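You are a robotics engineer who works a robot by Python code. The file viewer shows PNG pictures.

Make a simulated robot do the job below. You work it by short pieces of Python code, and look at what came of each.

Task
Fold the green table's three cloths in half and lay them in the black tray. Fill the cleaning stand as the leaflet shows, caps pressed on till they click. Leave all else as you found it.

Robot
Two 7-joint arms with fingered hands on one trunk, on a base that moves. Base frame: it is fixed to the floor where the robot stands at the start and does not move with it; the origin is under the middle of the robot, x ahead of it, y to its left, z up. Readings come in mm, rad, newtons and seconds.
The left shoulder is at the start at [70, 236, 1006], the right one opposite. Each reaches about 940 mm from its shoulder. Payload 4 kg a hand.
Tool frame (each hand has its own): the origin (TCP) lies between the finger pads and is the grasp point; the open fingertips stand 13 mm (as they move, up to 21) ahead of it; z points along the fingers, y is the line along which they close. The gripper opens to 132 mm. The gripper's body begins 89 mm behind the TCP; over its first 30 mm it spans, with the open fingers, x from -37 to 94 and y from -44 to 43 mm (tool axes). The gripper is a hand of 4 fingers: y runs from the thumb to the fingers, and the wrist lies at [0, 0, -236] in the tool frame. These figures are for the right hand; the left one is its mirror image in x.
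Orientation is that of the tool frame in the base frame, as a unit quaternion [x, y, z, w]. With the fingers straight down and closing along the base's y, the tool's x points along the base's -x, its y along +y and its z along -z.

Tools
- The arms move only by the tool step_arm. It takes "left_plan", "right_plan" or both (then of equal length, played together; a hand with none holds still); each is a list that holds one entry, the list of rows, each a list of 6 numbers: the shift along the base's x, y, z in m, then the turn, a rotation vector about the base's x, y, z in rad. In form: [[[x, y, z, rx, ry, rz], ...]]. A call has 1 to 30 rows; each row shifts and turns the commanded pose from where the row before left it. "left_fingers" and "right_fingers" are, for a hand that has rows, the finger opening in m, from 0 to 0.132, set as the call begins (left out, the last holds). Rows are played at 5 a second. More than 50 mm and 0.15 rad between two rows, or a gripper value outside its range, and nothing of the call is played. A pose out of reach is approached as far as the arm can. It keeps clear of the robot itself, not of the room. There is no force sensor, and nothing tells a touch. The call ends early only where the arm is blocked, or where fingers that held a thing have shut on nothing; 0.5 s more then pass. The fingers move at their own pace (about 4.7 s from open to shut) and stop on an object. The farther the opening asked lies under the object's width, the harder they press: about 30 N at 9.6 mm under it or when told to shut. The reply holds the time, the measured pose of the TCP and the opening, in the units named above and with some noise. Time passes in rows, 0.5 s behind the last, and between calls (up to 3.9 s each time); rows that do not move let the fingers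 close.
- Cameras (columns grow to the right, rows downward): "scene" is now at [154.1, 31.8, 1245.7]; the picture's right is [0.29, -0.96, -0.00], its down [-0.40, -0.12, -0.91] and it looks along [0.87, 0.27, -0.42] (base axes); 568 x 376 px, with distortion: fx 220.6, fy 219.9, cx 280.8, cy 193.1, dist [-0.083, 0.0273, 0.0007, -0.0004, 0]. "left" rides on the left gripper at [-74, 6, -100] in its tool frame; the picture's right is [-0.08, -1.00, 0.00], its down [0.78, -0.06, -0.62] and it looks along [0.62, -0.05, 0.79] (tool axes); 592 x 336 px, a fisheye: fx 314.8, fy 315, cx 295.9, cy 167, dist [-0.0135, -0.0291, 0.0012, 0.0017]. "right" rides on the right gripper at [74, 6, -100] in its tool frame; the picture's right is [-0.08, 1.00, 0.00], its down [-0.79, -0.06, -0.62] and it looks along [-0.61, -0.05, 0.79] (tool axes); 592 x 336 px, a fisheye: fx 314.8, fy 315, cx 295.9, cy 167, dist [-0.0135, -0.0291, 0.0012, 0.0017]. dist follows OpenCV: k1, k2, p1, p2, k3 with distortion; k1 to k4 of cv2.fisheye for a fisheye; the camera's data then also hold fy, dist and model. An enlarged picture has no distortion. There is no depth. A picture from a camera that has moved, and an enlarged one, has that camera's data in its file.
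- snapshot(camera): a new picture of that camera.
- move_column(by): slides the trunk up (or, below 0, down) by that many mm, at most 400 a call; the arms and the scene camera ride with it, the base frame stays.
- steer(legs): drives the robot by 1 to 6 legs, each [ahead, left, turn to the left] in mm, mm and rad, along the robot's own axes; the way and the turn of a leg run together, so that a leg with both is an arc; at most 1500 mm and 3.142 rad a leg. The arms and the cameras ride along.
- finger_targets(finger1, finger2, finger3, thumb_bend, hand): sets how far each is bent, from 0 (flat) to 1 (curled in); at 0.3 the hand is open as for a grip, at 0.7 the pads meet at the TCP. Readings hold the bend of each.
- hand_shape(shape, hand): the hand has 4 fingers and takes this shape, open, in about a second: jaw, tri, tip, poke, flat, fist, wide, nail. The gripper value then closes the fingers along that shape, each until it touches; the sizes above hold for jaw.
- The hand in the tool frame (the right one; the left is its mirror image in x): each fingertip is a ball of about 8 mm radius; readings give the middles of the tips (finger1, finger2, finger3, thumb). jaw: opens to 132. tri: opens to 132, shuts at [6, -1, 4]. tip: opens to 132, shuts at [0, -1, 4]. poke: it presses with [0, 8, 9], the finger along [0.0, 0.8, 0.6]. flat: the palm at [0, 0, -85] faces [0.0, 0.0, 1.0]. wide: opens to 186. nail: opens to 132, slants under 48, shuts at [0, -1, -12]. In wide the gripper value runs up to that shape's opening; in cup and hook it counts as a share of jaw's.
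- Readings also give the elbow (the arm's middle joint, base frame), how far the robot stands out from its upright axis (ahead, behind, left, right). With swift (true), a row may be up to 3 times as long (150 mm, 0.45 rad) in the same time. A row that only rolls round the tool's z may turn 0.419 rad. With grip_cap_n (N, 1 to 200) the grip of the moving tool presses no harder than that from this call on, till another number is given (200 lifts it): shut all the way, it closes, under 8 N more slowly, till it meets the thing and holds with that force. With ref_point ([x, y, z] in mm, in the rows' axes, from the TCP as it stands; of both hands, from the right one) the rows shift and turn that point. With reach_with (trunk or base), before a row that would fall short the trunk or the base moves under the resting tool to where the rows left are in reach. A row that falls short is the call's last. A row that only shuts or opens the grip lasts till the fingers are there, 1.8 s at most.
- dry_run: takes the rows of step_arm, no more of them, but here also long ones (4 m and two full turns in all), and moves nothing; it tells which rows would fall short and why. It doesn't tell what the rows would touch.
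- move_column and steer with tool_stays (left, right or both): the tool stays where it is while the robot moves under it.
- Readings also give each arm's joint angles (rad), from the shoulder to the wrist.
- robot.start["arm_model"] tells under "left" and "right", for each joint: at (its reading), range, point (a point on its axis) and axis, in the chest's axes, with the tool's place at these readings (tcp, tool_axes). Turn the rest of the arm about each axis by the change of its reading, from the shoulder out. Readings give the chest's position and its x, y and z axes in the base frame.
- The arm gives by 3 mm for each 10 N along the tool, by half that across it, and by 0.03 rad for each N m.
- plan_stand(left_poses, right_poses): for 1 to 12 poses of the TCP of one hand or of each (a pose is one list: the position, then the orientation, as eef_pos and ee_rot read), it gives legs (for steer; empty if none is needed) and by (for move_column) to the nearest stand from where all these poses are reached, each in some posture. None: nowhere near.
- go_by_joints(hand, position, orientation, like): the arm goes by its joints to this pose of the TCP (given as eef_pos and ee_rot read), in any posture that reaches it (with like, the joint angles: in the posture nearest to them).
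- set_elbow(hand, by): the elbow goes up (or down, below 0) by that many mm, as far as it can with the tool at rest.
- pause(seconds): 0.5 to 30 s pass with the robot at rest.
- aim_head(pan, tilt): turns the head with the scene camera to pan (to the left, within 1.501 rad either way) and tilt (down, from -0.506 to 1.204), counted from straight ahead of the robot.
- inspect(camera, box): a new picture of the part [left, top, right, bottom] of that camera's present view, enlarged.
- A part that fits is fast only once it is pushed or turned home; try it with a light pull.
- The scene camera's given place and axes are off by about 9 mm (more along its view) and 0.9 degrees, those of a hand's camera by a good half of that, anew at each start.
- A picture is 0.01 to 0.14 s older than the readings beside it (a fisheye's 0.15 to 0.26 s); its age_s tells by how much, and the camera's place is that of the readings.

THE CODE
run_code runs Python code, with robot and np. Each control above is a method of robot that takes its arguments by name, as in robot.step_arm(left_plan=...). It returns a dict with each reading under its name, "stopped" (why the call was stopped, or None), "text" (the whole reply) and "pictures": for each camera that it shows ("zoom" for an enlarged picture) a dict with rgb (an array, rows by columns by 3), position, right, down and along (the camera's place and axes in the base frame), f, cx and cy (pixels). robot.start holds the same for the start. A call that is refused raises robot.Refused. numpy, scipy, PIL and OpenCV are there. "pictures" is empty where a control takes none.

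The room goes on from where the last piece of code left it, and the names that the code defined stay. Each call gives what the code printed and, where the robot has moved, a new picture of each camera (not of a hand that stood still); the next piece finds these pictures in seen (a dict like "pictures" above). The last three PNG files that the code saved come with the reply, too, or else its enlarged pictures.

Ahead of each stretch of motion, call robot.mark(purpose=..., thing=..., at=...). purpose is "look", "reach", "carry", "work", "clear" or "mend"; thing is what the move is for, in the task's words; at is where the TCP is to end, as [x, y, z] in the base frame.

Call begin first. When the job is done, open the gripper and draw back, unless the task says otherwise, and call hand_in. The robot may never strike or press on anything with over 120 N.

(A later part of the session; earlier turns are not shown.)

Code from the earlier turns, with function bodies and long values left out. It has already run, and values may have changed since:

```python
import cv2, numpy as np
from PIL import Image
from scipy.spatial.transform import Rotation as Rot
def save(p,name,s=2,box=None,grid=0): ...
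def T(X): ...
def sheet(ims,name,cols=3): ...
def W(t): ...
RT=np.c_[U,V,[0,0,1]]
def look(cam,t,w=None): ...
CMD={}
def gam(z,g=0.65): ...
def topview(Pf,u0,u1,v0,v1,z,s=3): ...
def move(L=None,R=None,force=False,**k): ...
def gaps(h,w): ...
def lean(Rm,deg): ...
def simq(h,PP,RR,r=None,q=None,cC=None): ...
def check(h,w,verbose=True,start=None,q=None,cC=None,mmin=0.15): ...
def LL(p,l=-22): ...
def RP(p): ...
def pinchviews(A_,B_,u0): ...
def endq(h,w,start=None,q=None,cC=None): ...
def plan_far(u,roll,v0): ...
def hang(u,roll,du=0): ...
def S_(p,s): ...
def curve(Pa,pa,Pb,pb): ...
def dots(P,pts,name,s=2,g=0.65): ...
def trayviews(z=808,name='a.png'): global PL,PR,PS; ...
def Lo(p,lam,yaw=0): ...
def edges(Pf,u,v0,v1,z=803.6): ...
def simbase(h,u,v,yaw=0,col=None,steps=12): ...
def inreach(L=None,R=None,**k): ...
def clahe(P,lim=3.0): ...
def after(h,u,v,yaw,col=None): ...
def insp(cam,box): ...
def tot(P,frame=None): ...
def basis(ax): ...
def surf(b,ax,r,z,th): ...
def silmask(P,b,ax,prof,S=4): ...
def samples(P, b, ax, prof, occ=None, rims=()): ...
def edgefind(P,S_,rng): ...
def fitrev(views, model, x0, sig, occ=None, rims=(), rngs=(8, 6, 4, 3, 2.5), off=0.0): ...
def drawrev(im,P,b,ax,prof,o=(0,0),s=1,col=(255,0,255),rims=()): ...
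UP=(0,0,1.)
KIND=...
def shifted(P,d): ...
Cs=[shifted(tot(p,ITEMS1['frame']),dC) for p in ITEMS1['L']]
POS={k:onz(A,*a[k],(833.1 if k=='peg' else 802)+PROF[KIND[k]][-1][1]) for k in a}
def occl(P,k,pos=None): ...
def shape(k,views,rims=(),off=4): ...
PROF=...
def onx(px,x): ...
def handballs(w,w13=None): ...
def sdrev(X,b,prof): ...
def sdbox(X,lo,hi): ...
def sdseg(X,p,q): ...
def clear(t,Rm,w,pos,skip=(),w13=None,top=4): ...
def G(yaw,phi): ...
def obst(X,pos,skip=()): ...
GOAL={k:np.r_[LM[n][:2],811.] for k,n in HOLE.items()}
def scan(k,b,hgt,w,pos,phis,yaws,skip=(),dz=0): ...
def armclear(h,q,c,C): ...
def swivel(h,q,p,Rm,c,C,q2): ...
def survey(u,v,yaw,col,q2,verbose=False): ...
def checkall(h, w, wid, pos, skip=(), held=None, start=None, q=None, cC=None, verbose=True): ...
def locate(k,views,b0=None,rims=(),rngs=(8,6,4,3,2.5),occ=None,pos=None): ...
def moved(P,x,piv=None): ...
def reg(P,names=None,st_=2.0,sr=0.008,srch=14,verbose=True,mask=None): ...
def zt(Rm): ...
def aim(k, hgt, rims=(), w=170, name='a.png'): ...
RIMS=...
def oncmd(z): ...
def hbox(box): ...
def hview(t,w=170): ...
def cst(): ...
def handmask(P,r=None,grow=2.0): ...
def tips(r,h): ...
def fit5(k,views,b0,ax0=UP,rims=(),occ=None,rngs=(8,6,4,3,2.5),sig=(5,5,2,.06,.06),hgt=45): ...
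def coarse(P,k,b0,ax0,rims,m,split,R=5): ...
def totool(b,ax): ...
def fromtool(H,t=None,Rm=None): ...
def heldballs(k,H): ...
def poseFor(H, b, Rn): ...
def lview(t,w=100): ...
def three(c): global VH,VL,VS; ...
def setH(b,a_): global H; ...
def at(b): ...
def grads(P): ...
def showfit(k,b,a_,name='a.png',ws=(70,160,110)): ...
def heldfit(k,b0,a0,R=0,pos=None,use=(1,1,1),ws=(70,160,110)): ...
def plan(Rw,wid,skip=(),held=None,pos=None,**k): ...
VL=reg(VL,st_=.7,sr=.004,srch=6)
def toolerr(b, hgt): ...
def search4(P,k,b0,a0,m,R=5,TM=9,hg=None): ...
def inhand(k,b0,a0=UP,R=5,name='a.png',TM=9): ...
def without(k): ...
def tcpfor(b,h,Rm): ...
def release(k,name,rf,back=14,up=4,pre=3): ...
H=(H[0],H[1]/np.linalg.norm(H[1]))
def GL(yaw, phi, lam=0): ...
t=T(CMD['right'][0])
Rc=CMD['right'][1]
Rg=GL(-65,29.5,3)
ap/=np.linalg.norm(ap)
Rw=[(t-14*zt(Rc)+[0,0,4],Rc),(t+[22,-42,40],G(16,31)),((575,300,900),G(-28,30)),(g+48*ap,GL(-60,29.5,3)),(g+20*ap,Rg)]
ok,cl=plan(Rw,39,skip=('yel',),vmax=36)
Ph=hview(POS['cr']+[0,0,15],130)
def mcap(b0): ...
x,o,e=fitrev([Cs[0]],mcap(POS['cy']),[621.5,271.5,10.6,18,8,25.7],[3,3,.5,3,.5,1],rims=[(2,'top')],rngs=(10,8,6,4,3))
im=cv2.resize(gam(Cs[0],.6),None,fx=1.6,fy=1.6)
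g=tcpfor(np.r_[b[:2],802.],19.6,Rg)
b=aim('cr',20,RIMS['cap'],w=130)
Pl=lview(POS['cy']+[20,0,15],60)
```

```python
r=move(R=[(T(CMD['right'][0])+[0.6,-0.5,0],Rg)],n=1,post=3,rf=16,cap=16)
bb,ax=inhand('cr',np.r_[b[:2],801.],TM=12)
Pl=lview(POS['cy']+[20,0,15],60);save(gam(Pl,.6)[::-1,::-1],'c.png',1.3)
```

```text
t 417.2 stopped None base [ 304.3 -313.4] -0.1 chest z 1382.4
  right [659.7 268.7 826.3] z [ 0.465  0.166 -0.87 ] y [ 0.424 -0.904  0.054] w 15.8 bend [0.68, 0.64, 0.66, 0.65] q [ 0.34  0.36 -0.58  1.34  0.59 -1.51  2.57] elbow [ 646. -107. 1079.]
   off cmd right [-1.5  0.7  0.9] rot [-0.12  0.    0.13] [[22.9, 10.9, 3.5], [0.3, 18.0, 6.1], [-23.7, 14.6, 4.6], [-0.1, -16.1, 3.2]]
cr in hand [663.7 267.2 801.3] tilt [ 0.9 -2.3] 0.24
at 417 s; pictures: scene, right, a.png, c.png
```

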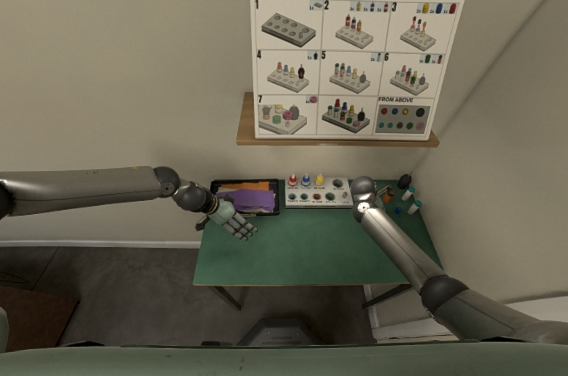

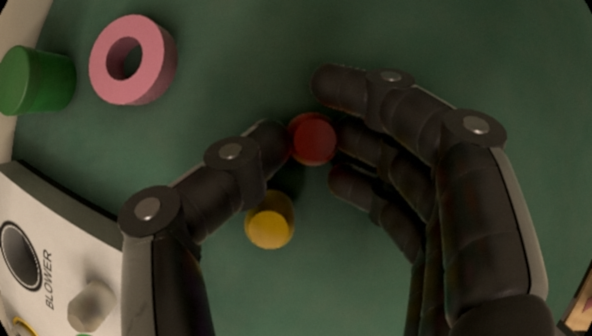

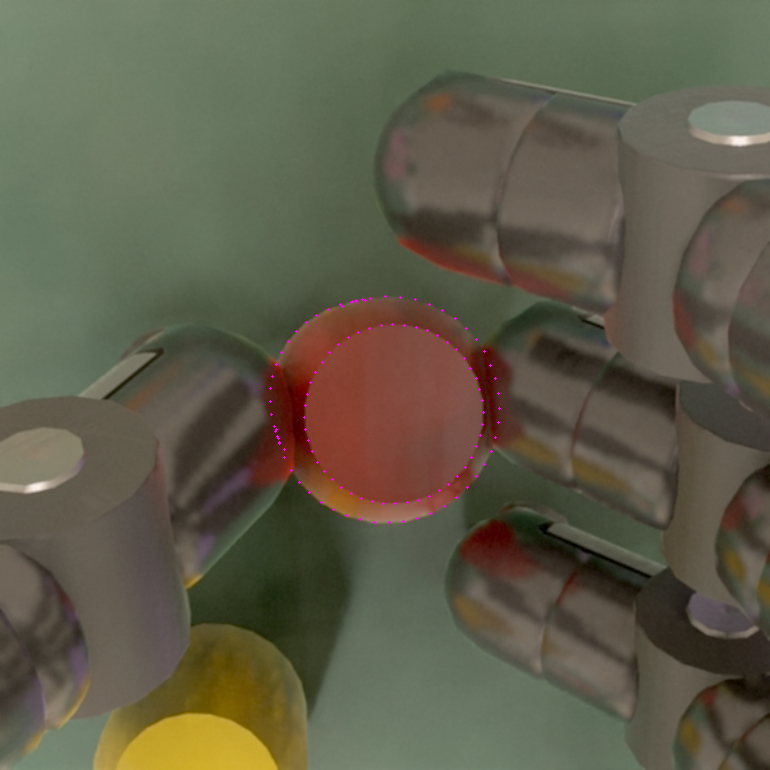

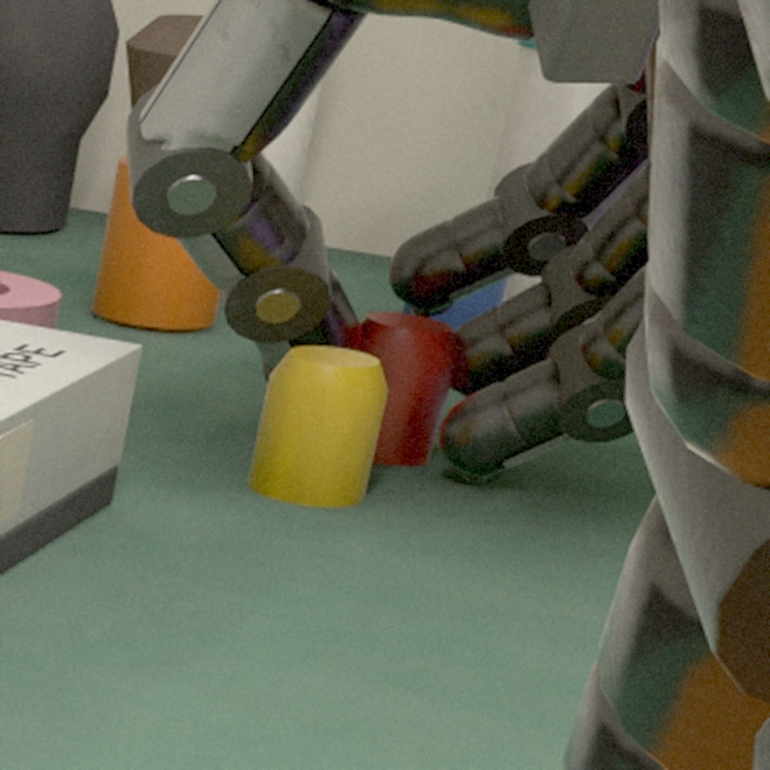

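```python
def sviews(c=(420,380,850)):
    global VS,VL
    VS=tot(look('scene',c,95));VS=reg(VS,mask=handmask(VS),srch=6)
    VL=lview(c,135);VL=reg(VL,st_=.7,sr=.004,srch=6,mask=handmask(VL))
def standing(k,b0=None,zs=1.5):
    # pose of a thing in its hole, from the two fixed views; only the part above the stand counts
    pr=PROF[KIND[k]];b0=np.array(GOAL[k] if b0 is None else b0);occ=[]
    for P in (VS,VL):
        m=occl(P,k,dict(POS,**{k:b0}))|handmask(P)
        if b0[2]<830: m|=cv2.dilate(silmask(P,b0,UP,[(pr[0][0]+1,0),(pr[0][0]+1,27)]),np.ones((7,7),np.uint8))
        occ.append(m)
    b,a_,e=fit5(k,[VS,VL],b0,occ=occ,rngs=(6,4,3,2.5),sig=(2,2,zs,.03,.03),hgt=pr[-1][1]*.7);top=b+a_*pr[-1][1];print(k,'top',top.round(1),'off',(top-GOAL[k]-[0,0,pr[-1][1]]).round(1),'tilt',np.degrees(a_[:2]).round(1),round(e,2));return b,a_
sviews();BOT={k:standing(k) for k in ('red','blue','yel')}
ims=[]
for P in (VS,VL):
    im=cv2.resize(gam(P,.65),None,fx=1.5,fy=1.5)
    for k in BOT: drawrev(im,P,*BOT[k],PROF['bottle'],s=1.5)
    ims.append(im[::-1,::-1] if P is VL else im)
sheet(ims,'b.png',2)
ax=ax*[.5,.5,1];ax/=np.linalg.norm(ax);setH(np.r_[bb[:2],801.3],ax);t0=T(CMD['right'][0]);pos=without('cr')
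t1,R1=poseFor(H,GOAL['cr']+[2.5,0,25],GL(5,30,3))
Rw=[(t0+[0,0,22],Rg),(t0+[-30,10,62],GL(-55,30,3)),((490,335,916),GL(-22,31,3)),(t1+[22,-18,5],poseFor(H,t1,GL(2,30.5,3))[1]),(t1,R1)]
ok,cl=plan(Rw,16,skip=('table',),held=heldballs('cr',H),pos=pos,vmax=34)
```

```text
reg [-1.1 -0.6  0.9] [-0.01 -0.03  0.01] pts {'alc': 36, 'gla': 40, 'deg': 36, 'blo': 60, 'sw1': 60, 'sw2': 60, 'bru': 60, 'pol': 60} res 0.26
reg [ 0.2 -0.6 -0. ] [ 0.03 -0.02 -0.07] pts {'alc': 34, 'gla': 38, 'deg': 19, 'blo': 47, 'sw1': 60, 'sw2': 60, 'bru': 58, 'pol': 57} res 0.27
red top [346.2 406.7 891.3] off [0.9 0.1 0.3] tilt [0. 0.] 0.32
blue top [401.  406.7 891.2] off [-0.4  0.3  0.2] tilt [ 0.  -0.1] 0.26
yel top [458.2 405.8 891.2] off [ 0.7 -0.6  0.2] tilt [-0.3 -0.6] 0.27
right BAD shelf gap 60, wall gap 211, err 0.1, margin 0.37 (j2) end [ 0.58 -0.03 -0.56  1.19  0.03 -1.27  1.99] marg 0.37 elbow [ 513.  -28. 1108.] j5 [ 378.  219. 1114.]
  clear [(3.5, 'shelf', 'wrist', [369, 385, 925]), (6.1, 'red', 'held', [350, 401, 921]), (10.7, 'cy', 'th', [661, 268, 825]), (13.8, 'back', 'cam', [346, 404, 920]), (21.0, 'blue', 'held', [382, 378, 924])]
every row is in reach
at 417 s; pictures: scene, b.png
```

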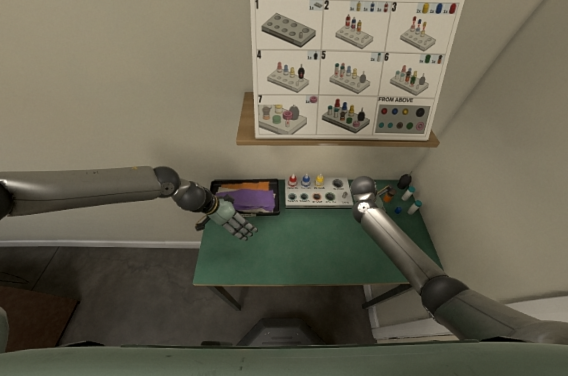

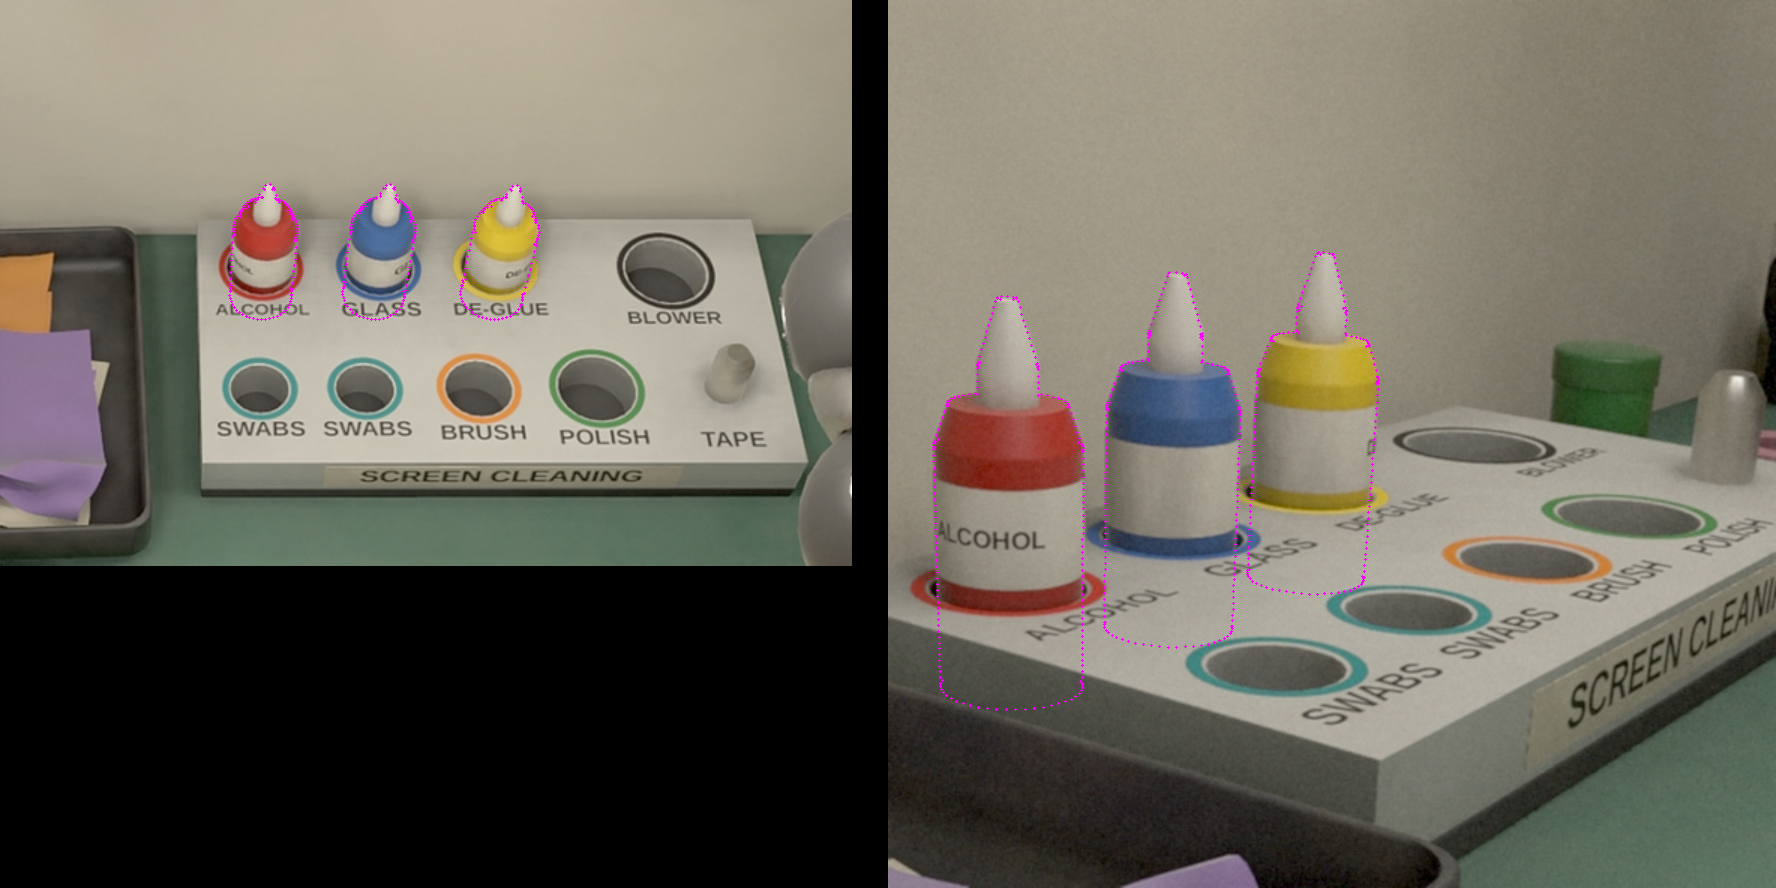

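```python
for k,c_ in (('red','cr'),('blue','cb'),('yel','cy')):
    POS[k]=np.r_[(BOT[k][0]+65*BOT[k][1])[:2],811.2];GOAL[c_]=POS[k]+[0,0,59.5]
pos=without('cr');t1,R1=poseFor(H,GOAL['cr']+[2.5,0,24.5],GL(5,30,3))
Rw=[(t0+[0,0,22],Rg),(t0+[-30,10,62],GL(-55,30,3)),((490,335,914),GL(-22,32,3)),(t1+[22,-18,1],poseFor(H,t1,GL(2,30.5,3))[1].dot(np.eye(3))),(t1,R1)]
Rw[3]=(Rw[3][0],RT@Rot.from_euler('x',1.5,degrees=True).as_matrix()@RT.T@Rw[3][1])
ok,cl=plan(Rw,16,skip=('table',),held=heldballs('cr',H),pos=pos,vmax=34)
if ok and cl>3:
    robot.mark(purpose='carry',thing='red cap',at=list(W(t1-[0,0,24])))
    r=move(R=Rw,vmax=34,post=1)
    three(GOAL['cr']+[0,0,10]);b0,a0=inhand('cr',*fromtool(H),name='b.png',TM=6);b,a_=heldfit('cr',b0+VH['_x'][:3],a0,R=4,ws=(70,110,90))
```

```text
right OK shelf gap 65, wall gap 211, err 0.1, margin 0.38 (j2) end [ 0.58 -0.02 -0.56  1.19  0.01 -1.27  2.  ] marg 0.38 elbow [ 514.  -28. 1108.] j5 [ 380.  220. 1114.]
  clear [(4.6, 'red', 'held', [351, 401, 920]), (8.8, 'shelf', 'wrist', [347, 405, 919]), (10.7, 'cy', 'th', [661, 268, 825]), (13.7, 'back', 'cam', [347, 405, 919]), (18.6, 'blue', 'held', [383, 378, 920])]
every row is in reach
t 421.2 stopped None base [ 304.3 -313.4] -0.1 chest z 1382.8
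  right [346.7 405.1 918.6] z [ 0.019  0.496 -0.868] y [0.993 0.089 0.072] w 16.2 bend [0.67, 0.65, 0.65, 0.65] q [ 0.57 -0.01 -0.56  1.21 -0.01 -1.27  2.02] elbow [ 518.  -31. 1106.]
   off cmd right [ 0.1  0.6 -0.7] rot [0.06 0.1  0.11] [[22.9, 12.4, 4.8], [0.3, 16.3, 4.8], [-22.7, 17.1, 4.8], [0.0, -18.7, 4.5]]
reg [-0.9 -0.6  0.8] [ 0.01 -0.02  0.03] pts {'alc': 28, 'gla': 17, 'deg': 0, 'blo': 22, 'sw1': 60, 'sw2': 60, 'bru': 15, 'pol': 0} res 0.23
reg [ 0.  -0.7 -0. ] [ 0.04 -0.03 -0.04] pts {'alc': 28, 'gla': 33, 'deg': 21, 'blo': 49, 'sw1': 60, 'sw2': 60, 'bru': 41, 'pol': 17} res 0.29
reg [-2.2  0.6  0. ] [-0.13  0.29  0.2 ] pts {'alc': 4, 'gla': 0, 'deg': 0, 'blo': 0, 'sw1': 60, 'sw2': 30, 'bru': 0, 'pol': 0} res 0.14
cr in hand [347.7 406.9 893.5] tilt [-3.6 -0.6] 0.36
cr base [344.2 407.5 893.8] tilt [-2.4 -0.9] off goal [-2.   0.8 23.1] [1, 52, 94]
at 421 s; pictures: scene, right, b.png, a.png
```

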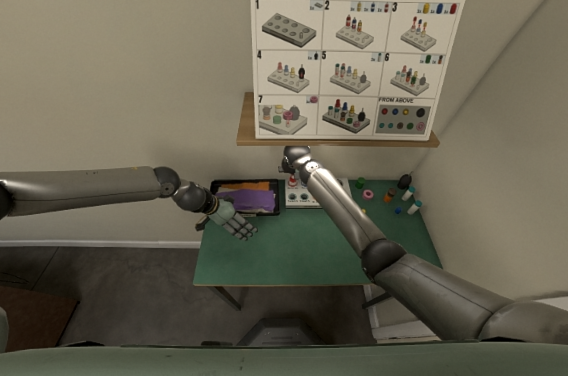

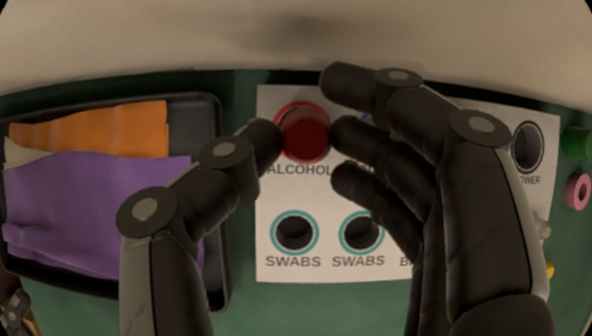

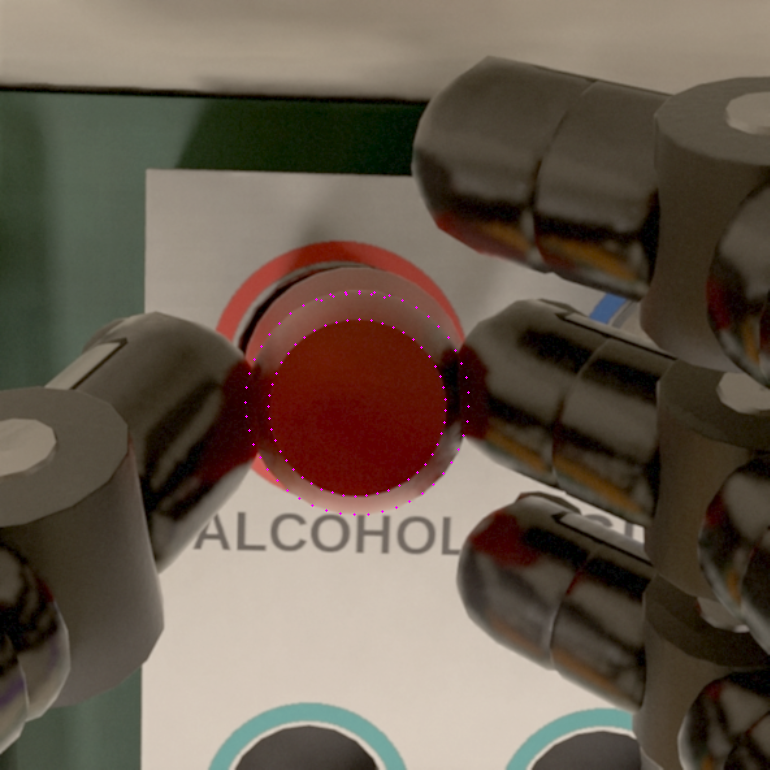

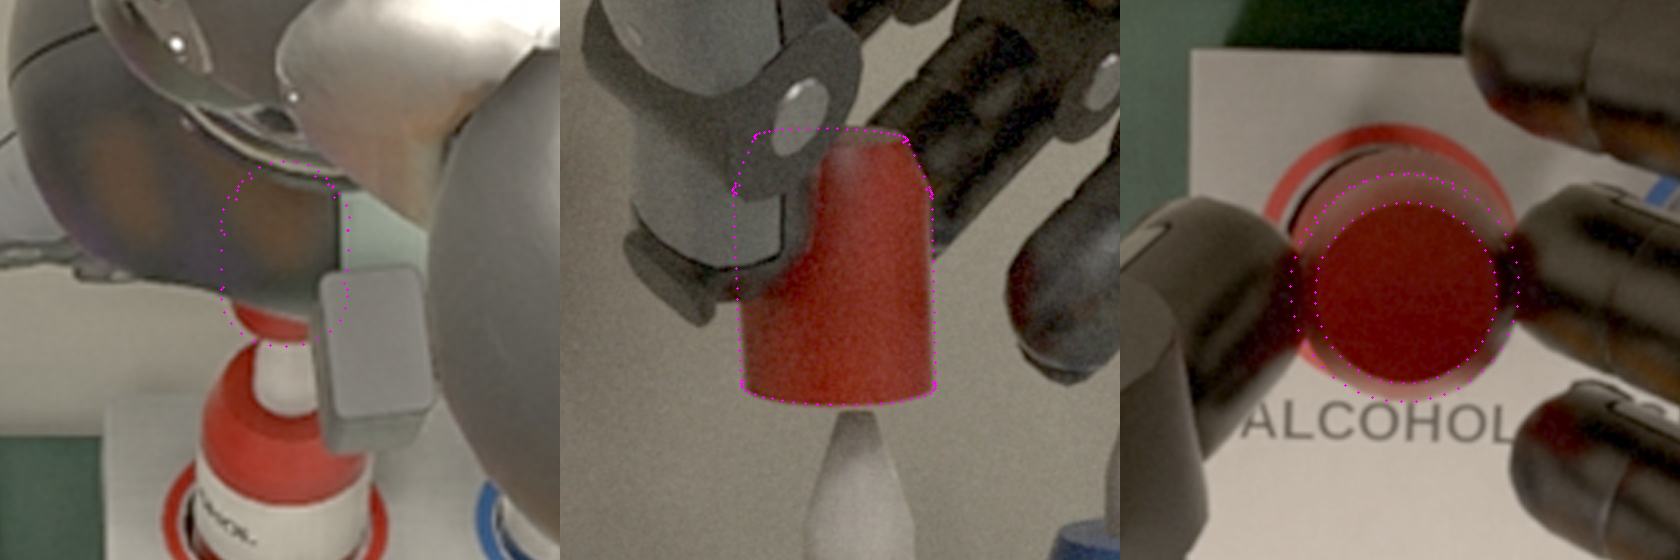

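```python
setH(b,a_)
r=move(R=[at(GOAL['cr']+[0.2,0,21]),at(GOAL['cr']+[0.2,0,9])],n=5,post=1)
three(GOAL['cr']+[0,0,0]);b,a_=heldfit('cr',*fromtool(H),R=2,ws=(70,110,90))
```

```text
t 422.9 stopped None base [ 304.3 -313.4] -0.1 chest z 1382.8
  right [349.9 404.8 904.9] z [-0.016  0.484 -0.875] y [0.995 0.09  0.032] w 16.2 bend [0.67, 0.65, 0.65, 0.65] q [ 0.56 -0.02 -0.51  1.19 -0.07 -1.23  2.05] elbow [ 518.  -34. 1103.]
   off cmd right [ 0.2  0.6 -0.2] rot [ 0.2  -0.    0.12] [[22.9, 12.4, 4.8], [-0.2, 17.7, 4.6], [-22.7, 17.1, 4.8], [0.4, -18.4, 2.5]]
reg [-0.7 -0.7  1. ] [ 0.01 -0.04  0.07] pts {'alc': 23, 'gla': 16, 'deg': 0, 'blo': 15, 'sw1': 60, 'sw2': 60, 'bru': 24, 'pol': 0} res 0.23
reg [-0.  -0.6 -0. ] [ 0.02 -0.03 -0.04] pts {'alc': 26, 'gla': 33, 'deg': 19, 'blo': 46, 'sw1': 60, 'sw2': 60, 'bru': 34, 'pol': 14} res 0.34
reg [-1.3  0.8  0.2] [-0.13  0.22  0.15] pts {'alc': 5, 'gla': 0, 'deg': 0, 'blo': 0, 'sw1': 60, 'sw2': 30, 'bru': 0, 'pol': 0} res 0.13
cr base [348.  407.1 880.2] tilt [ 0.3 -0.4] off goal [1.8 0.4 9.5] [1, 53, 108]
at 423 s; pictures: scene, right, a.png
```

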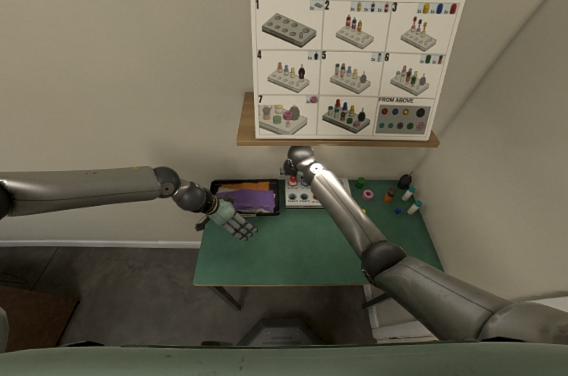

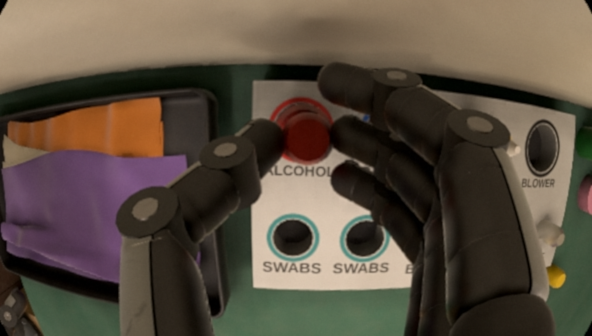

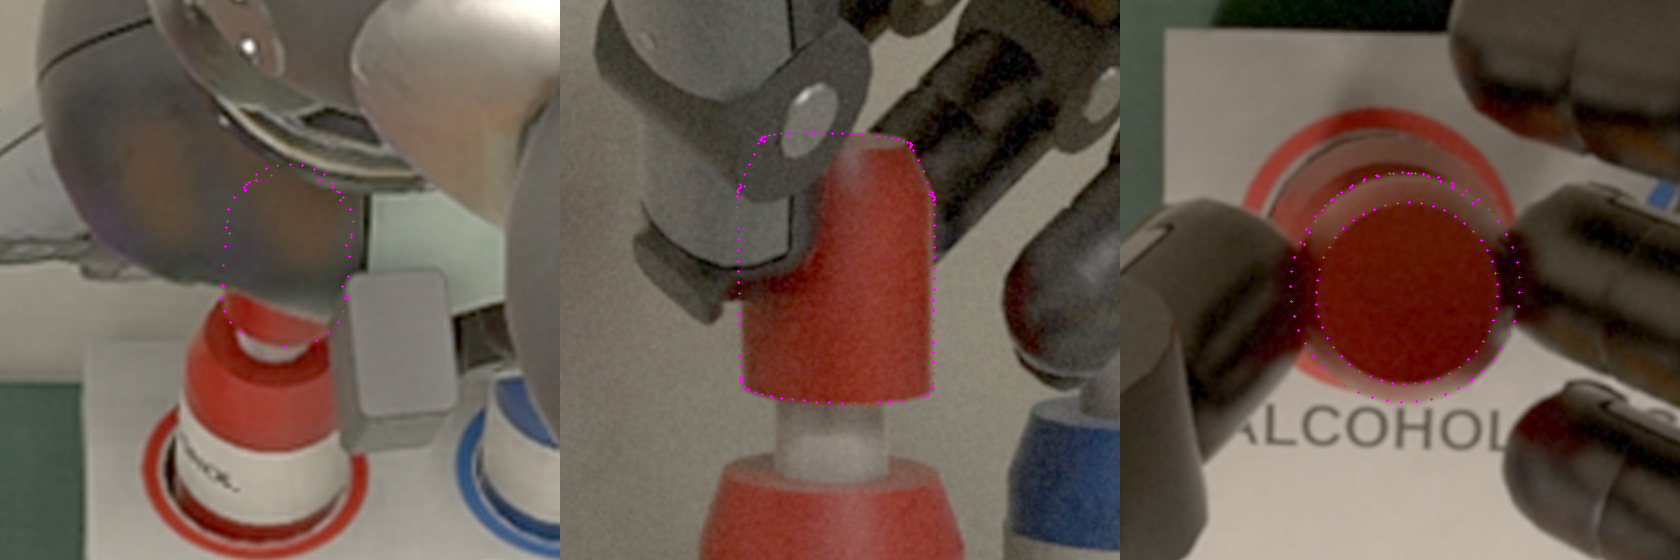

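```python
robot.mark(purpose='work',thing='red cap',at=list(CMD['right'][0]+[0,0,-12]))
t=T(CMD['right'][0])
r=move(R=[(t+[-1.4,-0.3,-1.5],None),(t+[-1.4,-0.3,-9.8],None)],n=5,post=1,rf=12.5,cap=26)
three(GOAL['cr']+[0,0,0]);b,a_=heldfit('cr',*fromtool(H),R=2,ws=(70,110,90))
```

```text
t 424.3 stopped None base [ 304.3 -313.4] -0.1 chest z 1383.0
  right [348.1 404.2 896.6] z [-0.014  0.486 -0.874] y [0.996 0.089 0.033] w 14.1 bend [0.68, 0.65, 0.66, 0.65] q [ 0.56 -0.02 -0.52  1.16 -0.06 -1.21  2.05] elbow [ 517.  -34. 1103.]
   off cmd right [-0.3  0.4  1.3] rot [ 0.31 -0.05  0.02] [[22.8, 10.6, 4.7], [-0.1, 16.4, 6.3], [-22.8, 14.5, 4.9], [-0.4, -17.2, 4.5]]
reg [-0.9 -0.5  1. ] [-0.01 -0.04  0.05] pts {'alc': 16, 'gla': 9, 'deg': 0, 'blo': 22, 'sw1': 60, 'sw2': 60, 'bru': 16, 'pol': 0} res 0.23
reg [ 0.1 -0.4 -0.2] [-0.02 -0.04 -0.03] pts {'alc': 26, 'gla': 31, 'deg': 20, 'blo': 48, 'sw1': 60, 'sw2': 60, 'bru': 38, 'pol': 14} res 0.32
reg [-1.8  1.3  2. ] [-0.18  0.11  0.22] pts {'alc': 14, 'gla': 0, 'deg': 0, 'blo': 0, 'sw1': 60, 'sw2': 27, 'bru': 0, 'pol': 0} res 0.12
cr base [347.  407.4 872.2] tilt [-0.6 -0.5] off goal [0.8 0.7 1.5] [1, 46, 104]
at 424 s; pictures: scene, right, a.png
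```

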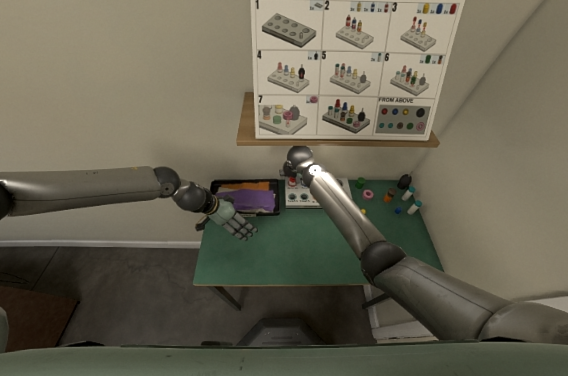

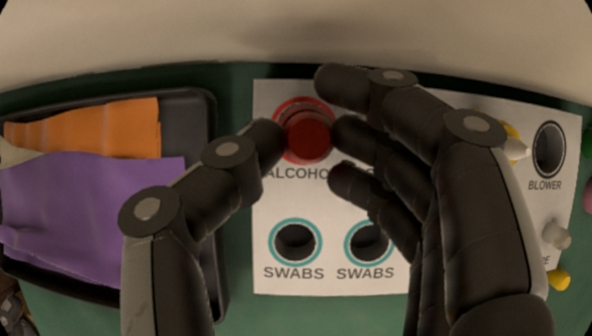

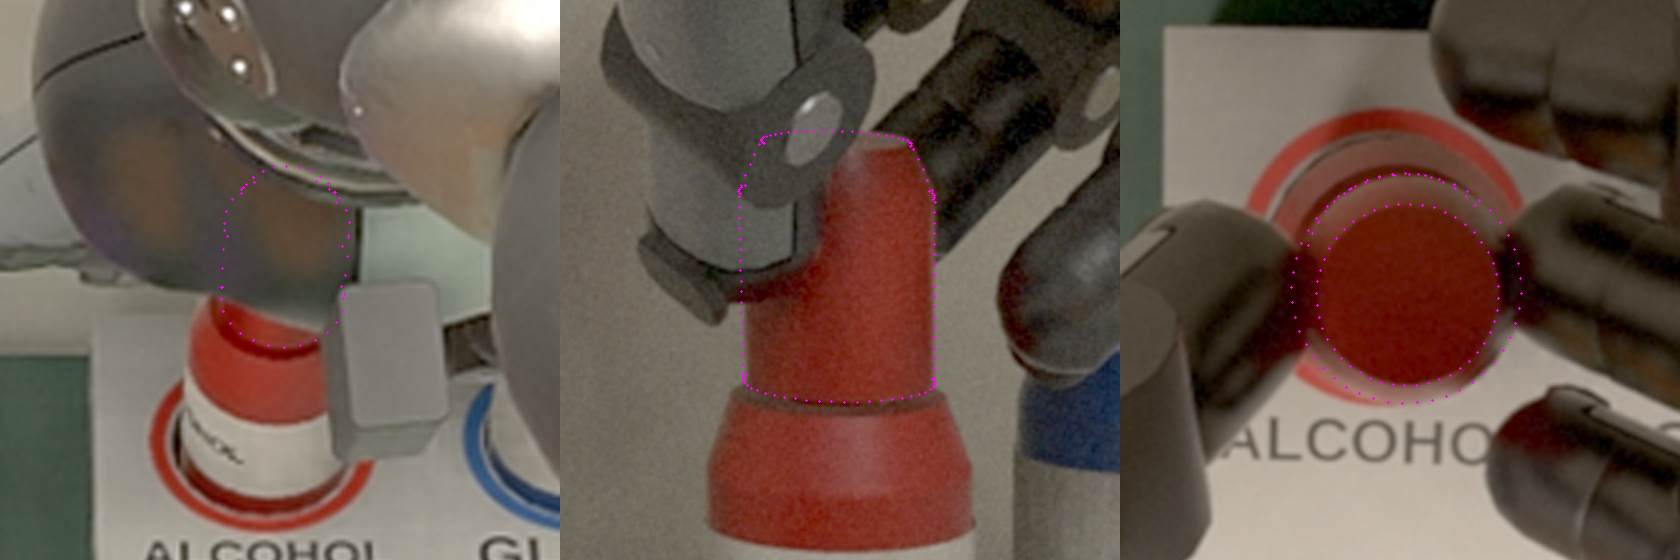

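```python
def side(k,name='b.png',w=40,s=1.3):
    P=lview(GOAL[k]+[0,0,5],w);im=gam(P,.6);save(im[::-1,::-1],name,s);return P
t=T(CMD['right'][0])
r=move(R=[(t+[0,0,-3.5],None)],n=3,post=1)
three(GOAL['cr']+[0,0,0]);b,a_=heldfit('cr',b,a_,R=1,ws=(70,110,90));side('cr')
```

```text
t 425.4 stopped None base [ 304.3 -313.4] -0.1 chest z 1382.9
  right [347.8 404.  891.9] z [-0.016  0.484 -0.875] y [0.995 0.09  0.032] w 13.4 bend [0.69, 0.65, 0.66, 0.66] q [ 0.56 -0.02 -0.52  1.15 -0.06 -1.2   2.05] elbow [ 516.  -35. 1103.]
   off cmd right [-0.5  0.2  0.1] rot [ 0.2  -0.    0.12] [[22.8, 10.6, 4.7], [-0.1, 16.4, 6.3], [-22.8, 14.5, 4.9], [-0.4, -17.2, 4.5]]
reg [-1.  -0.4  0.9] [-0.   -0.04  0.03] pts {'alc': 3, 'gla': 6, 'deg': 0, 'blo': 19, 'sw1': 60, 'sw2': 60, 'bru': 11, 'pol': 6} res 0.23
reg [-0.  -0.4 -0.3] [ 0.01 -0.03 -0.03] pts {'alc': 20, 'gla': 33, 'deg': 19, 'blo': 44, 'sw1': 60, 'sw2': 60, 'bru': 35, 'pol': 13} res 0.33
reg [-1.8  0.7  0.6] [-0.08  0.23  0.13] pts {'alc': 8, 'gla': 0, 'deg': 0, 'blo': 0, 'sw1': 60, 'sw2': 26, 'bru': 0, 'pol': 0} res 0.12
cr base [346.7 407.5 872.4] tilt [-0.  -1.4] off goal [0.5 0.8 1.7] [1, 41, 96]
at 425 s; pictures: scene, right, a.png, b.png
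```

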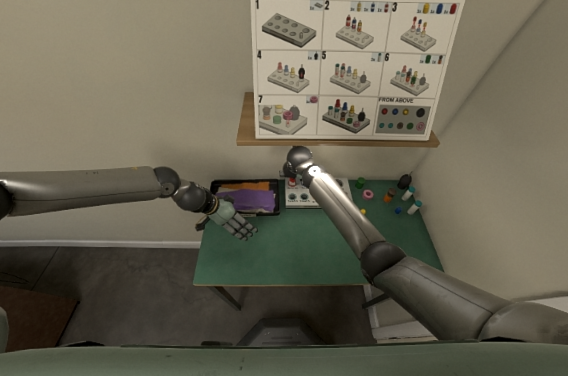

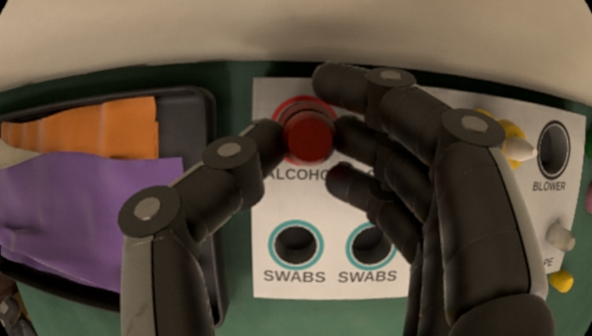

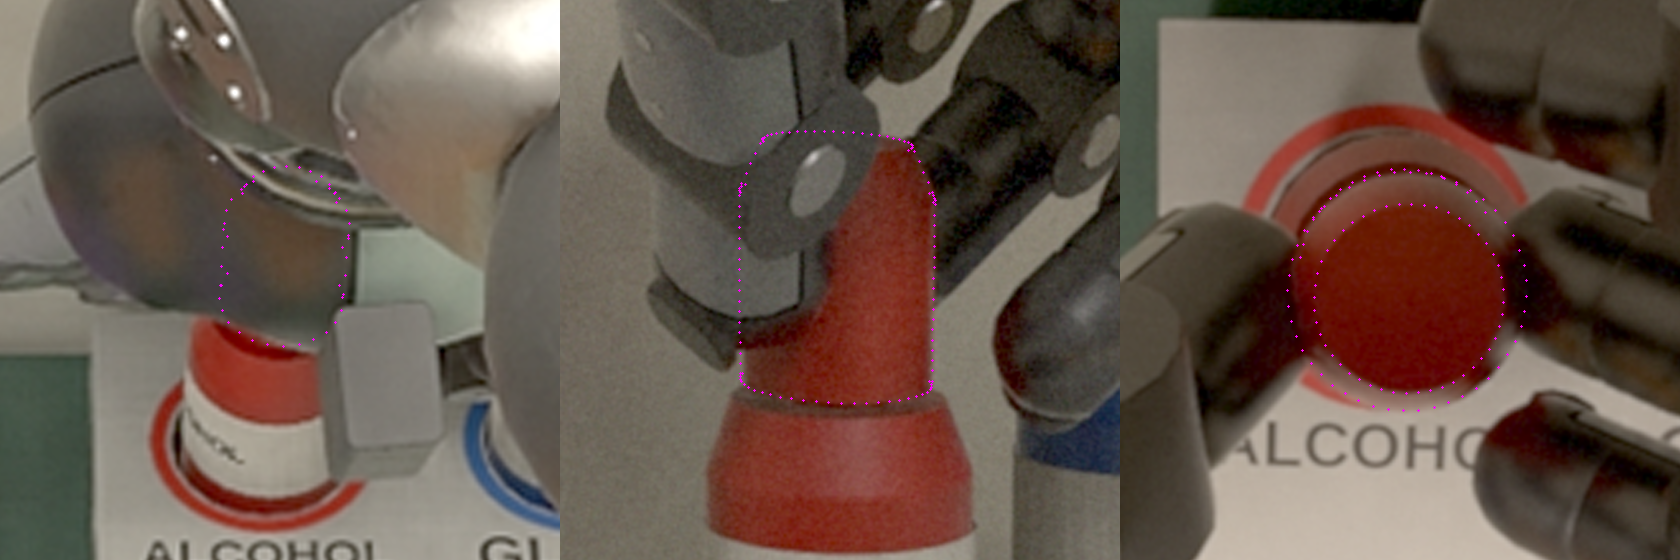

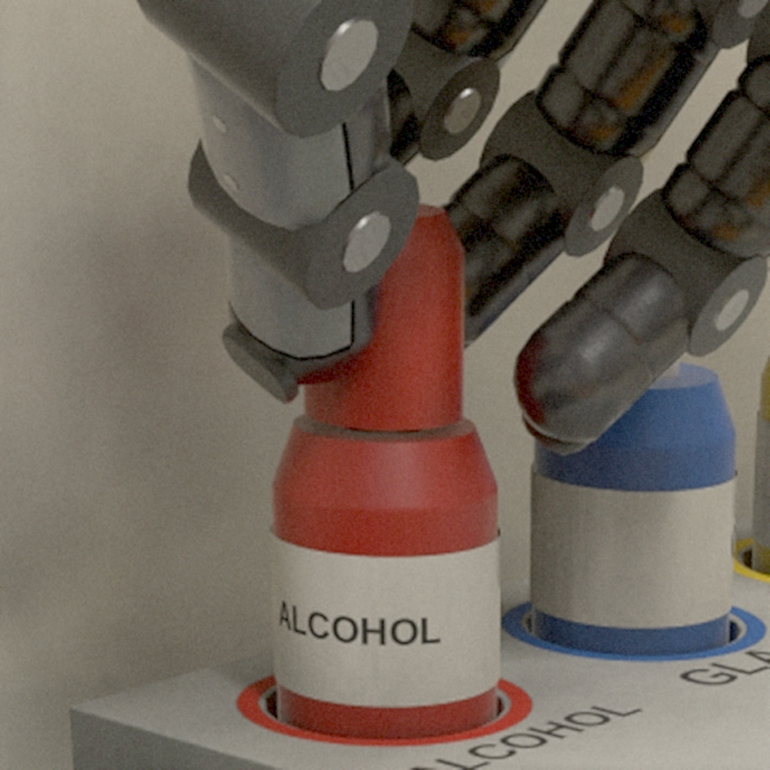

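```python
P0=side('cr','a.png');t=T(CMD['right'][0])
r=move(R=[(t+[0,0,4.5],None)],n=2,post=1)
P1=side('cr');sheet([gam(P,.6)[::-1,::-1] for P in (P0,P1)],'a.png',2)
```

```text
t 426.3 stopped None base [ 304.3 -313.4] -0.1 chest z 1382.9
  right [347.9 403.6 895.5] z [-0.014  0.484 -0.875] y [0.996 0.089 0.033] w 13.0 bend [0.68, 0.65, 0.65, 0.66] q [ 0.56 -0.02 -0.52  1.16 -0.06 -1.21  2.05] elbow [ 516.  -35. 1103.]
   off cmd right [-0.5 -0.2 -0.8] rot [ 0.15 -0.07  0.02] [[22.0, 12.7, 4.8], [-0.1, 16.4, 6.3], [-22.8, 14.5, 4.9], [-0.4, -17.2, 4.5]]
at 426 s; pictures: scene, right, b.png, a.png
```

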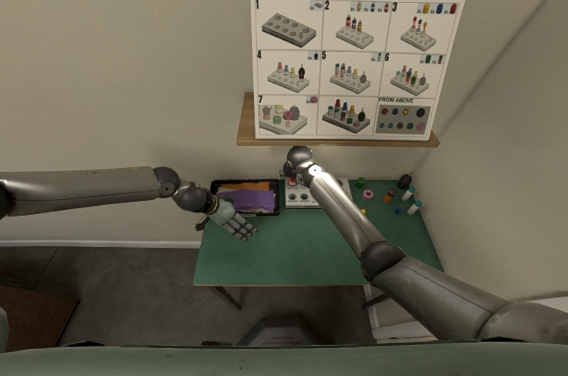

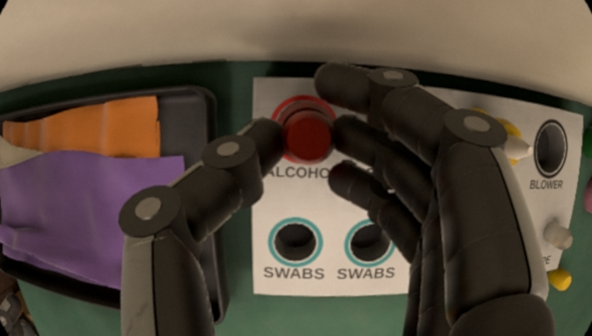

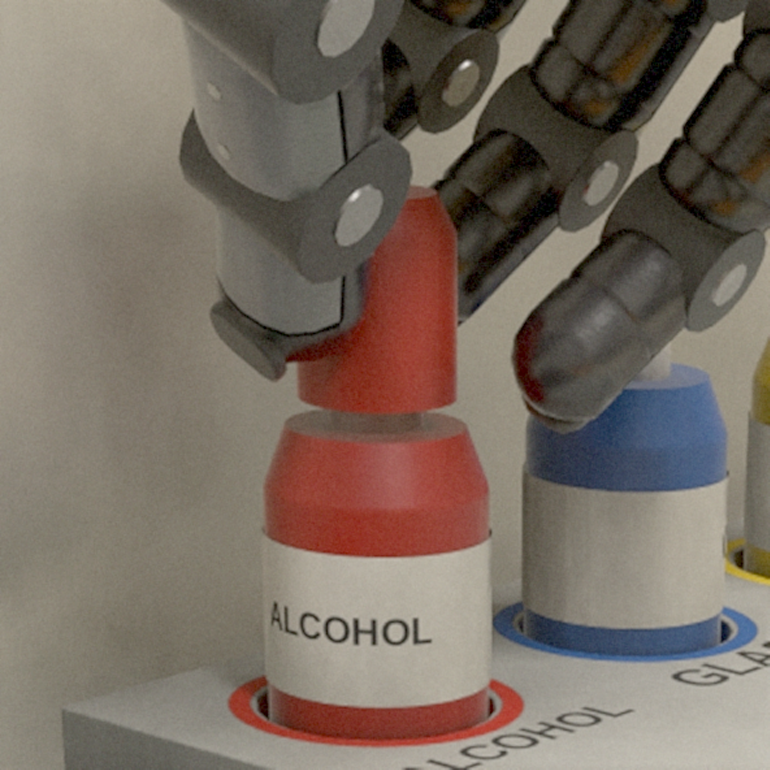

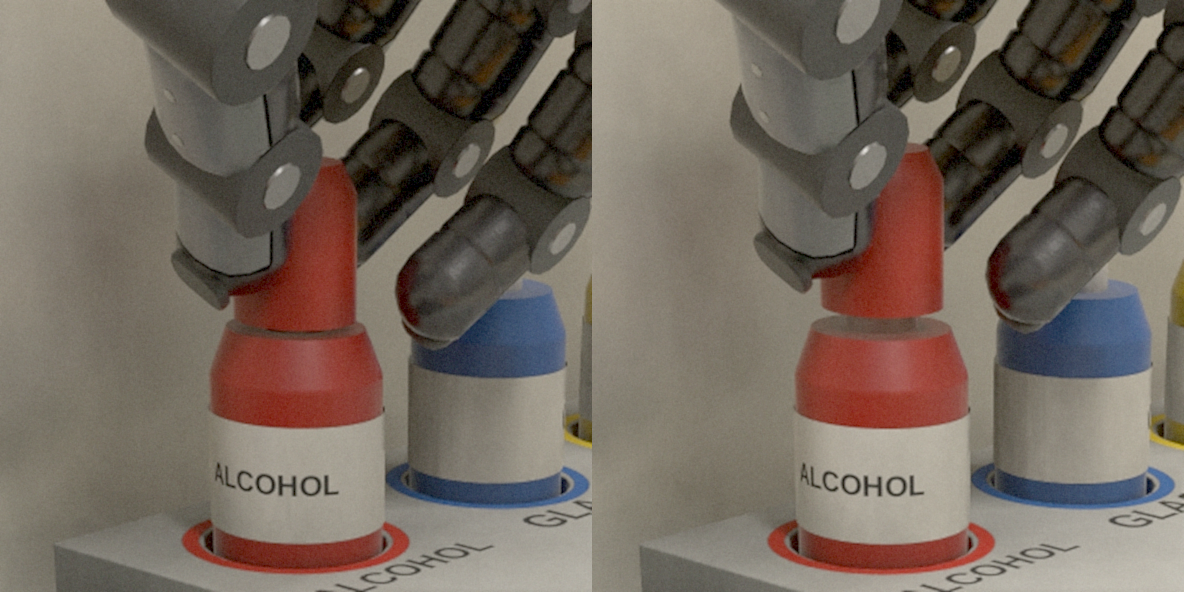

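```python
t=T(CMD['right'][0]);Rc=CMD['right'][1]
r=move(R=[(t+[0,0,8],None)],n=2)
r=move(R=[(t+[0,0,-3.0],None)],n=3)
r=move(R=[(t+[-1,0,12],None),(t+[2,0,22],None)],n=3,pre=2,rf=25,cap=200)
top=GOAL['cr']+[0,0,27.0]
three(GOAL['cr']);dC=VH['_x'][:3];print('arm offset',dC.round(1))
def presspose(top,Rm,above,d): return top+[0,0,10+above]-(RT.T@Rm)@[0,-9,4]-d
tp=presspose(top,Rc,3,np.array([-1.8,0.7,0.5]));print(tp,T(CMD['right'][0]),clear(tp,Rc,0,dict(POS,cr=GOAL['cr']+[0,0,1.3])))
side('cr')
```

```text
t 427.2 stopped None base [ 304.3 -313.4] -0.1 chest z 1382.9
  right [348.3 403.9 903.8] z [-0.016  0.485 -0.875] y [0.995 0.092 0.032] w 13.9 bend [0.68, 0.65, 0.65, 0.65] q [ 0.56 -0.02 -0.51  1.18 -0.06 -1.23  2.04] elbow [ 516.  -35. 1103.]
   off cmd right [-0.   0.1 -0.5] rot [ 0.22 -0.02  0.2 ] [[22.0, 12.7, 4.8], [-0.1, 16.4, 6.3], [-22.8, 14.5, 4.9], [-0.4, -17.2, 4.5]]
t 428.0 stopped None base [ 304.3 -313.4] -0.1 chest z 1382.9
  right [348.1 404.2 893.2] z [-0.014  0.484 -0.875] y [0.996 0.089 0.033] w 13.9 bend [0.68, 0.65, 0.65, 0.65] q [ 0.56 -0.02 -0.52  1.16 -0.05 -1.2   2.04] elbow [ 516.  -35. 1103.]
   off cmd right [-0.3  0.4 -0.1] rot [ 0.15 -0.07  0.02] [[22.0, 12.7, 4.8], [-0.1, 16.4, 6.3], [-22.8, 14.5, 4.9], [-0.4, -17.2, 4.5]]
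t 430.2 stopped None base [ 304.3 -313.4] -0.1 chest z 1382.9
  right [349.9 404.1 917.2] z [-0.016  0.485 -0.875] y [0.995 0.092 0.032] w 24.4 bend [0.63, 0.62, 0.63, 0.63] q [ 0.56 -0.02 -0.49  1.22 -0.06 -1.26  2.03] elbow [ 516.  -35. 1103.]
   off cmd right [-0.4  0.3 -1.1] rot [ 0.22 -0.02  0.2 ] [[22.7, 20.4, 5.3], [-0.5, 20.8, 4.4], [-23.7, 19.9, 5.2], [-0.4, -22.0, 4.5]]
reg [-0.4 -0.7  0.6] [ 0.02 -0.04  0.11] pts {'alc': 29, 'gla': 25, 'deg': 0, 'blo': 8, 'sw1': 60, 'sw2': 60, 'bru': 28, 'pol': 0} res 0.23
reg [-0.  -0.5 -0.1] [ 0.02 -0.04 -0.05] pts {'alc': 27, 'gla': 33, 'deg': 18, 'blo': 44, 'sw1': 60, 'sw2': 60, 'bru': 37, 'pol': 14} res 0.34
reg [-4.4  1.4 -3.3] [-0.2   0.07  0.46] pts {'alc': 23, 'gla': 0, 'deg': 0, 'blo': 0, 'sw1': 60, 'sw2': 32, 'bru': 0, 'pol': 0} res 0.17
arm offset [-4.4  1.4 -3.3]
[357.03  404.832 913.989] [350.371 403.815 918.255] [(np.float64(2.5), 'cr', 'th'), (np.float64(9.0), 'red', 'th'), (np.float64(11.3), 'back', 'cam'), (np.float64(12.2), 'shelf', 'wrist')]
at 430 s; pictures: scene, right, b.png
```

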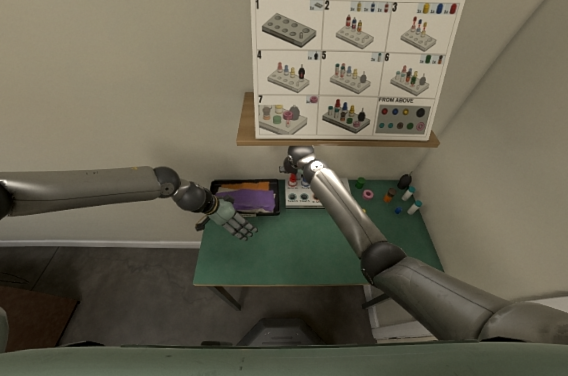

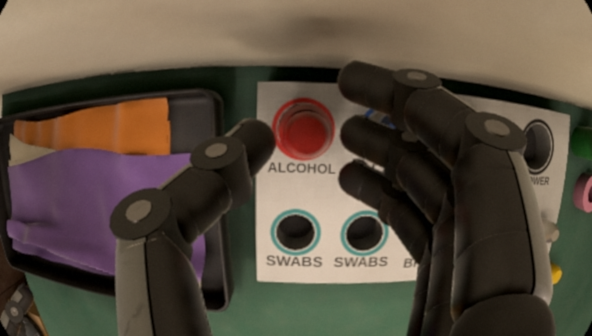

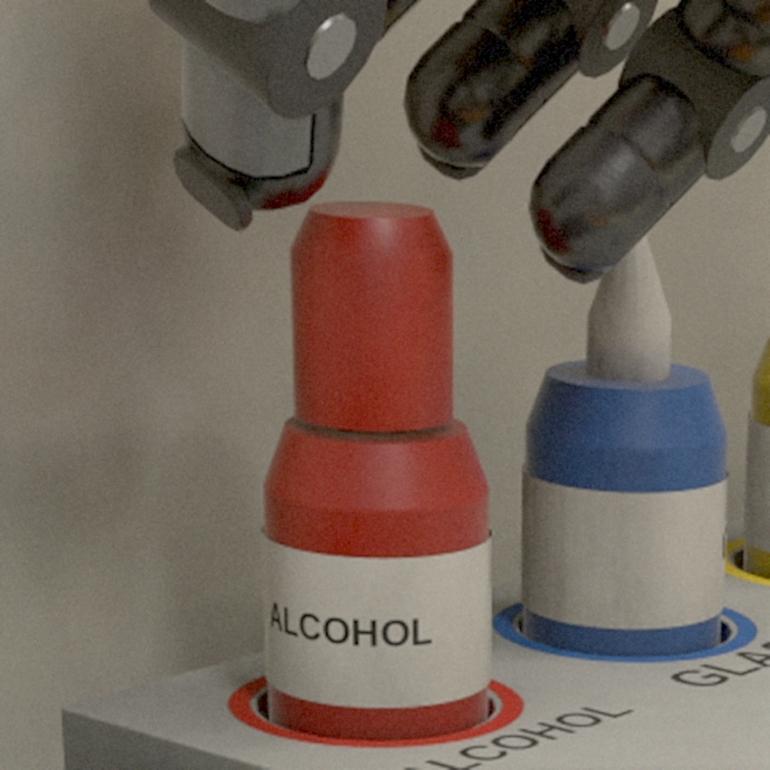

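```python
r=move(R=[((tp[0],tp[1],919.5),None)],n=3,post=2,rf=0,cap=30)
Pa=side('cr','b.png',w=40);Ph=hview(top,130);im=cv2.resize(gam(Ph,.6),None,fx=1.3,fy=1.3);drawrev(im,Ph,GOAL['cr']+[1.8,-.7,.8],UP,PROF['cap'],s=1.3,rims=RIMS['cap']);Image.fromarray(im).save('a.png')
```

```text
right BAD shelf gap 63, wall gap 361, err 0.1, margin 0.37 (j2) end [ 0.56 -0.02 -0.48  1.21 -0.07 -1.26  2.02] marg 0.38 elbow [ 517.  -32. 1104.] j5 [ 399.  224. 1116.]
Traceback (most recent call last):
  File "code263", line 1, in <module>
    r=move(R=[((tp[0],tp[1],919.5),None)],n=3,post=2,rf=0,cap=30)
  File "code55", line 17, in move
    if w is not None and not k.get('dry') and not force: assert check(h,w,False),'clearance check failed'
                                                                ~~~~~^^^^^^^^^^^
AssertionError: clearance check failed
at 430 s; pictures: none, as the robot has not moved
```

```python
r=move(R=[((tp[0],tp[1],918.3),None)],n=3,post=2,rf=0,cap=30)
Pa=side('cr','b.png',w=40);Ph=hview(top,130);im=cv2.resize(gam(Ph,.6),None,fx=1.3,fy=1.3);drawrev(im,Ph,GOAL['cr']+[1.8,-.7,.8],UP,PROF['cap'],s=1.3,rims=RIMS['cap']);Image.fromarray(im).save('a.png')
```

```text
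t 431.6 stopped None base [ 304.3 -313.4] -0.1 chest z 1382.9
  right [357.2 404.8 917.5] z [-0.013  0.485 -0.874] y [0.996 0.088 0.034] w 0.0 bend [0.72, 0.7, 0.72, 0.7] q [ 0.55 -0.01 -0.48  1.23 -0.07 -1.26  2.02] elbow [ 519.  -37. 1102.]
   off cmd right [ 0.2 -0.  -0.8] rot [ 0.24 -0.14 -0.  ] [[23.2, 3.3, 5.0], [-0.2, 8.2, 5.9], [-23.5, 4.0, 4.5], [-0.4, -5.9, 3.0]]
at 432 s; pictures: scene, right, b.png, a.png
```

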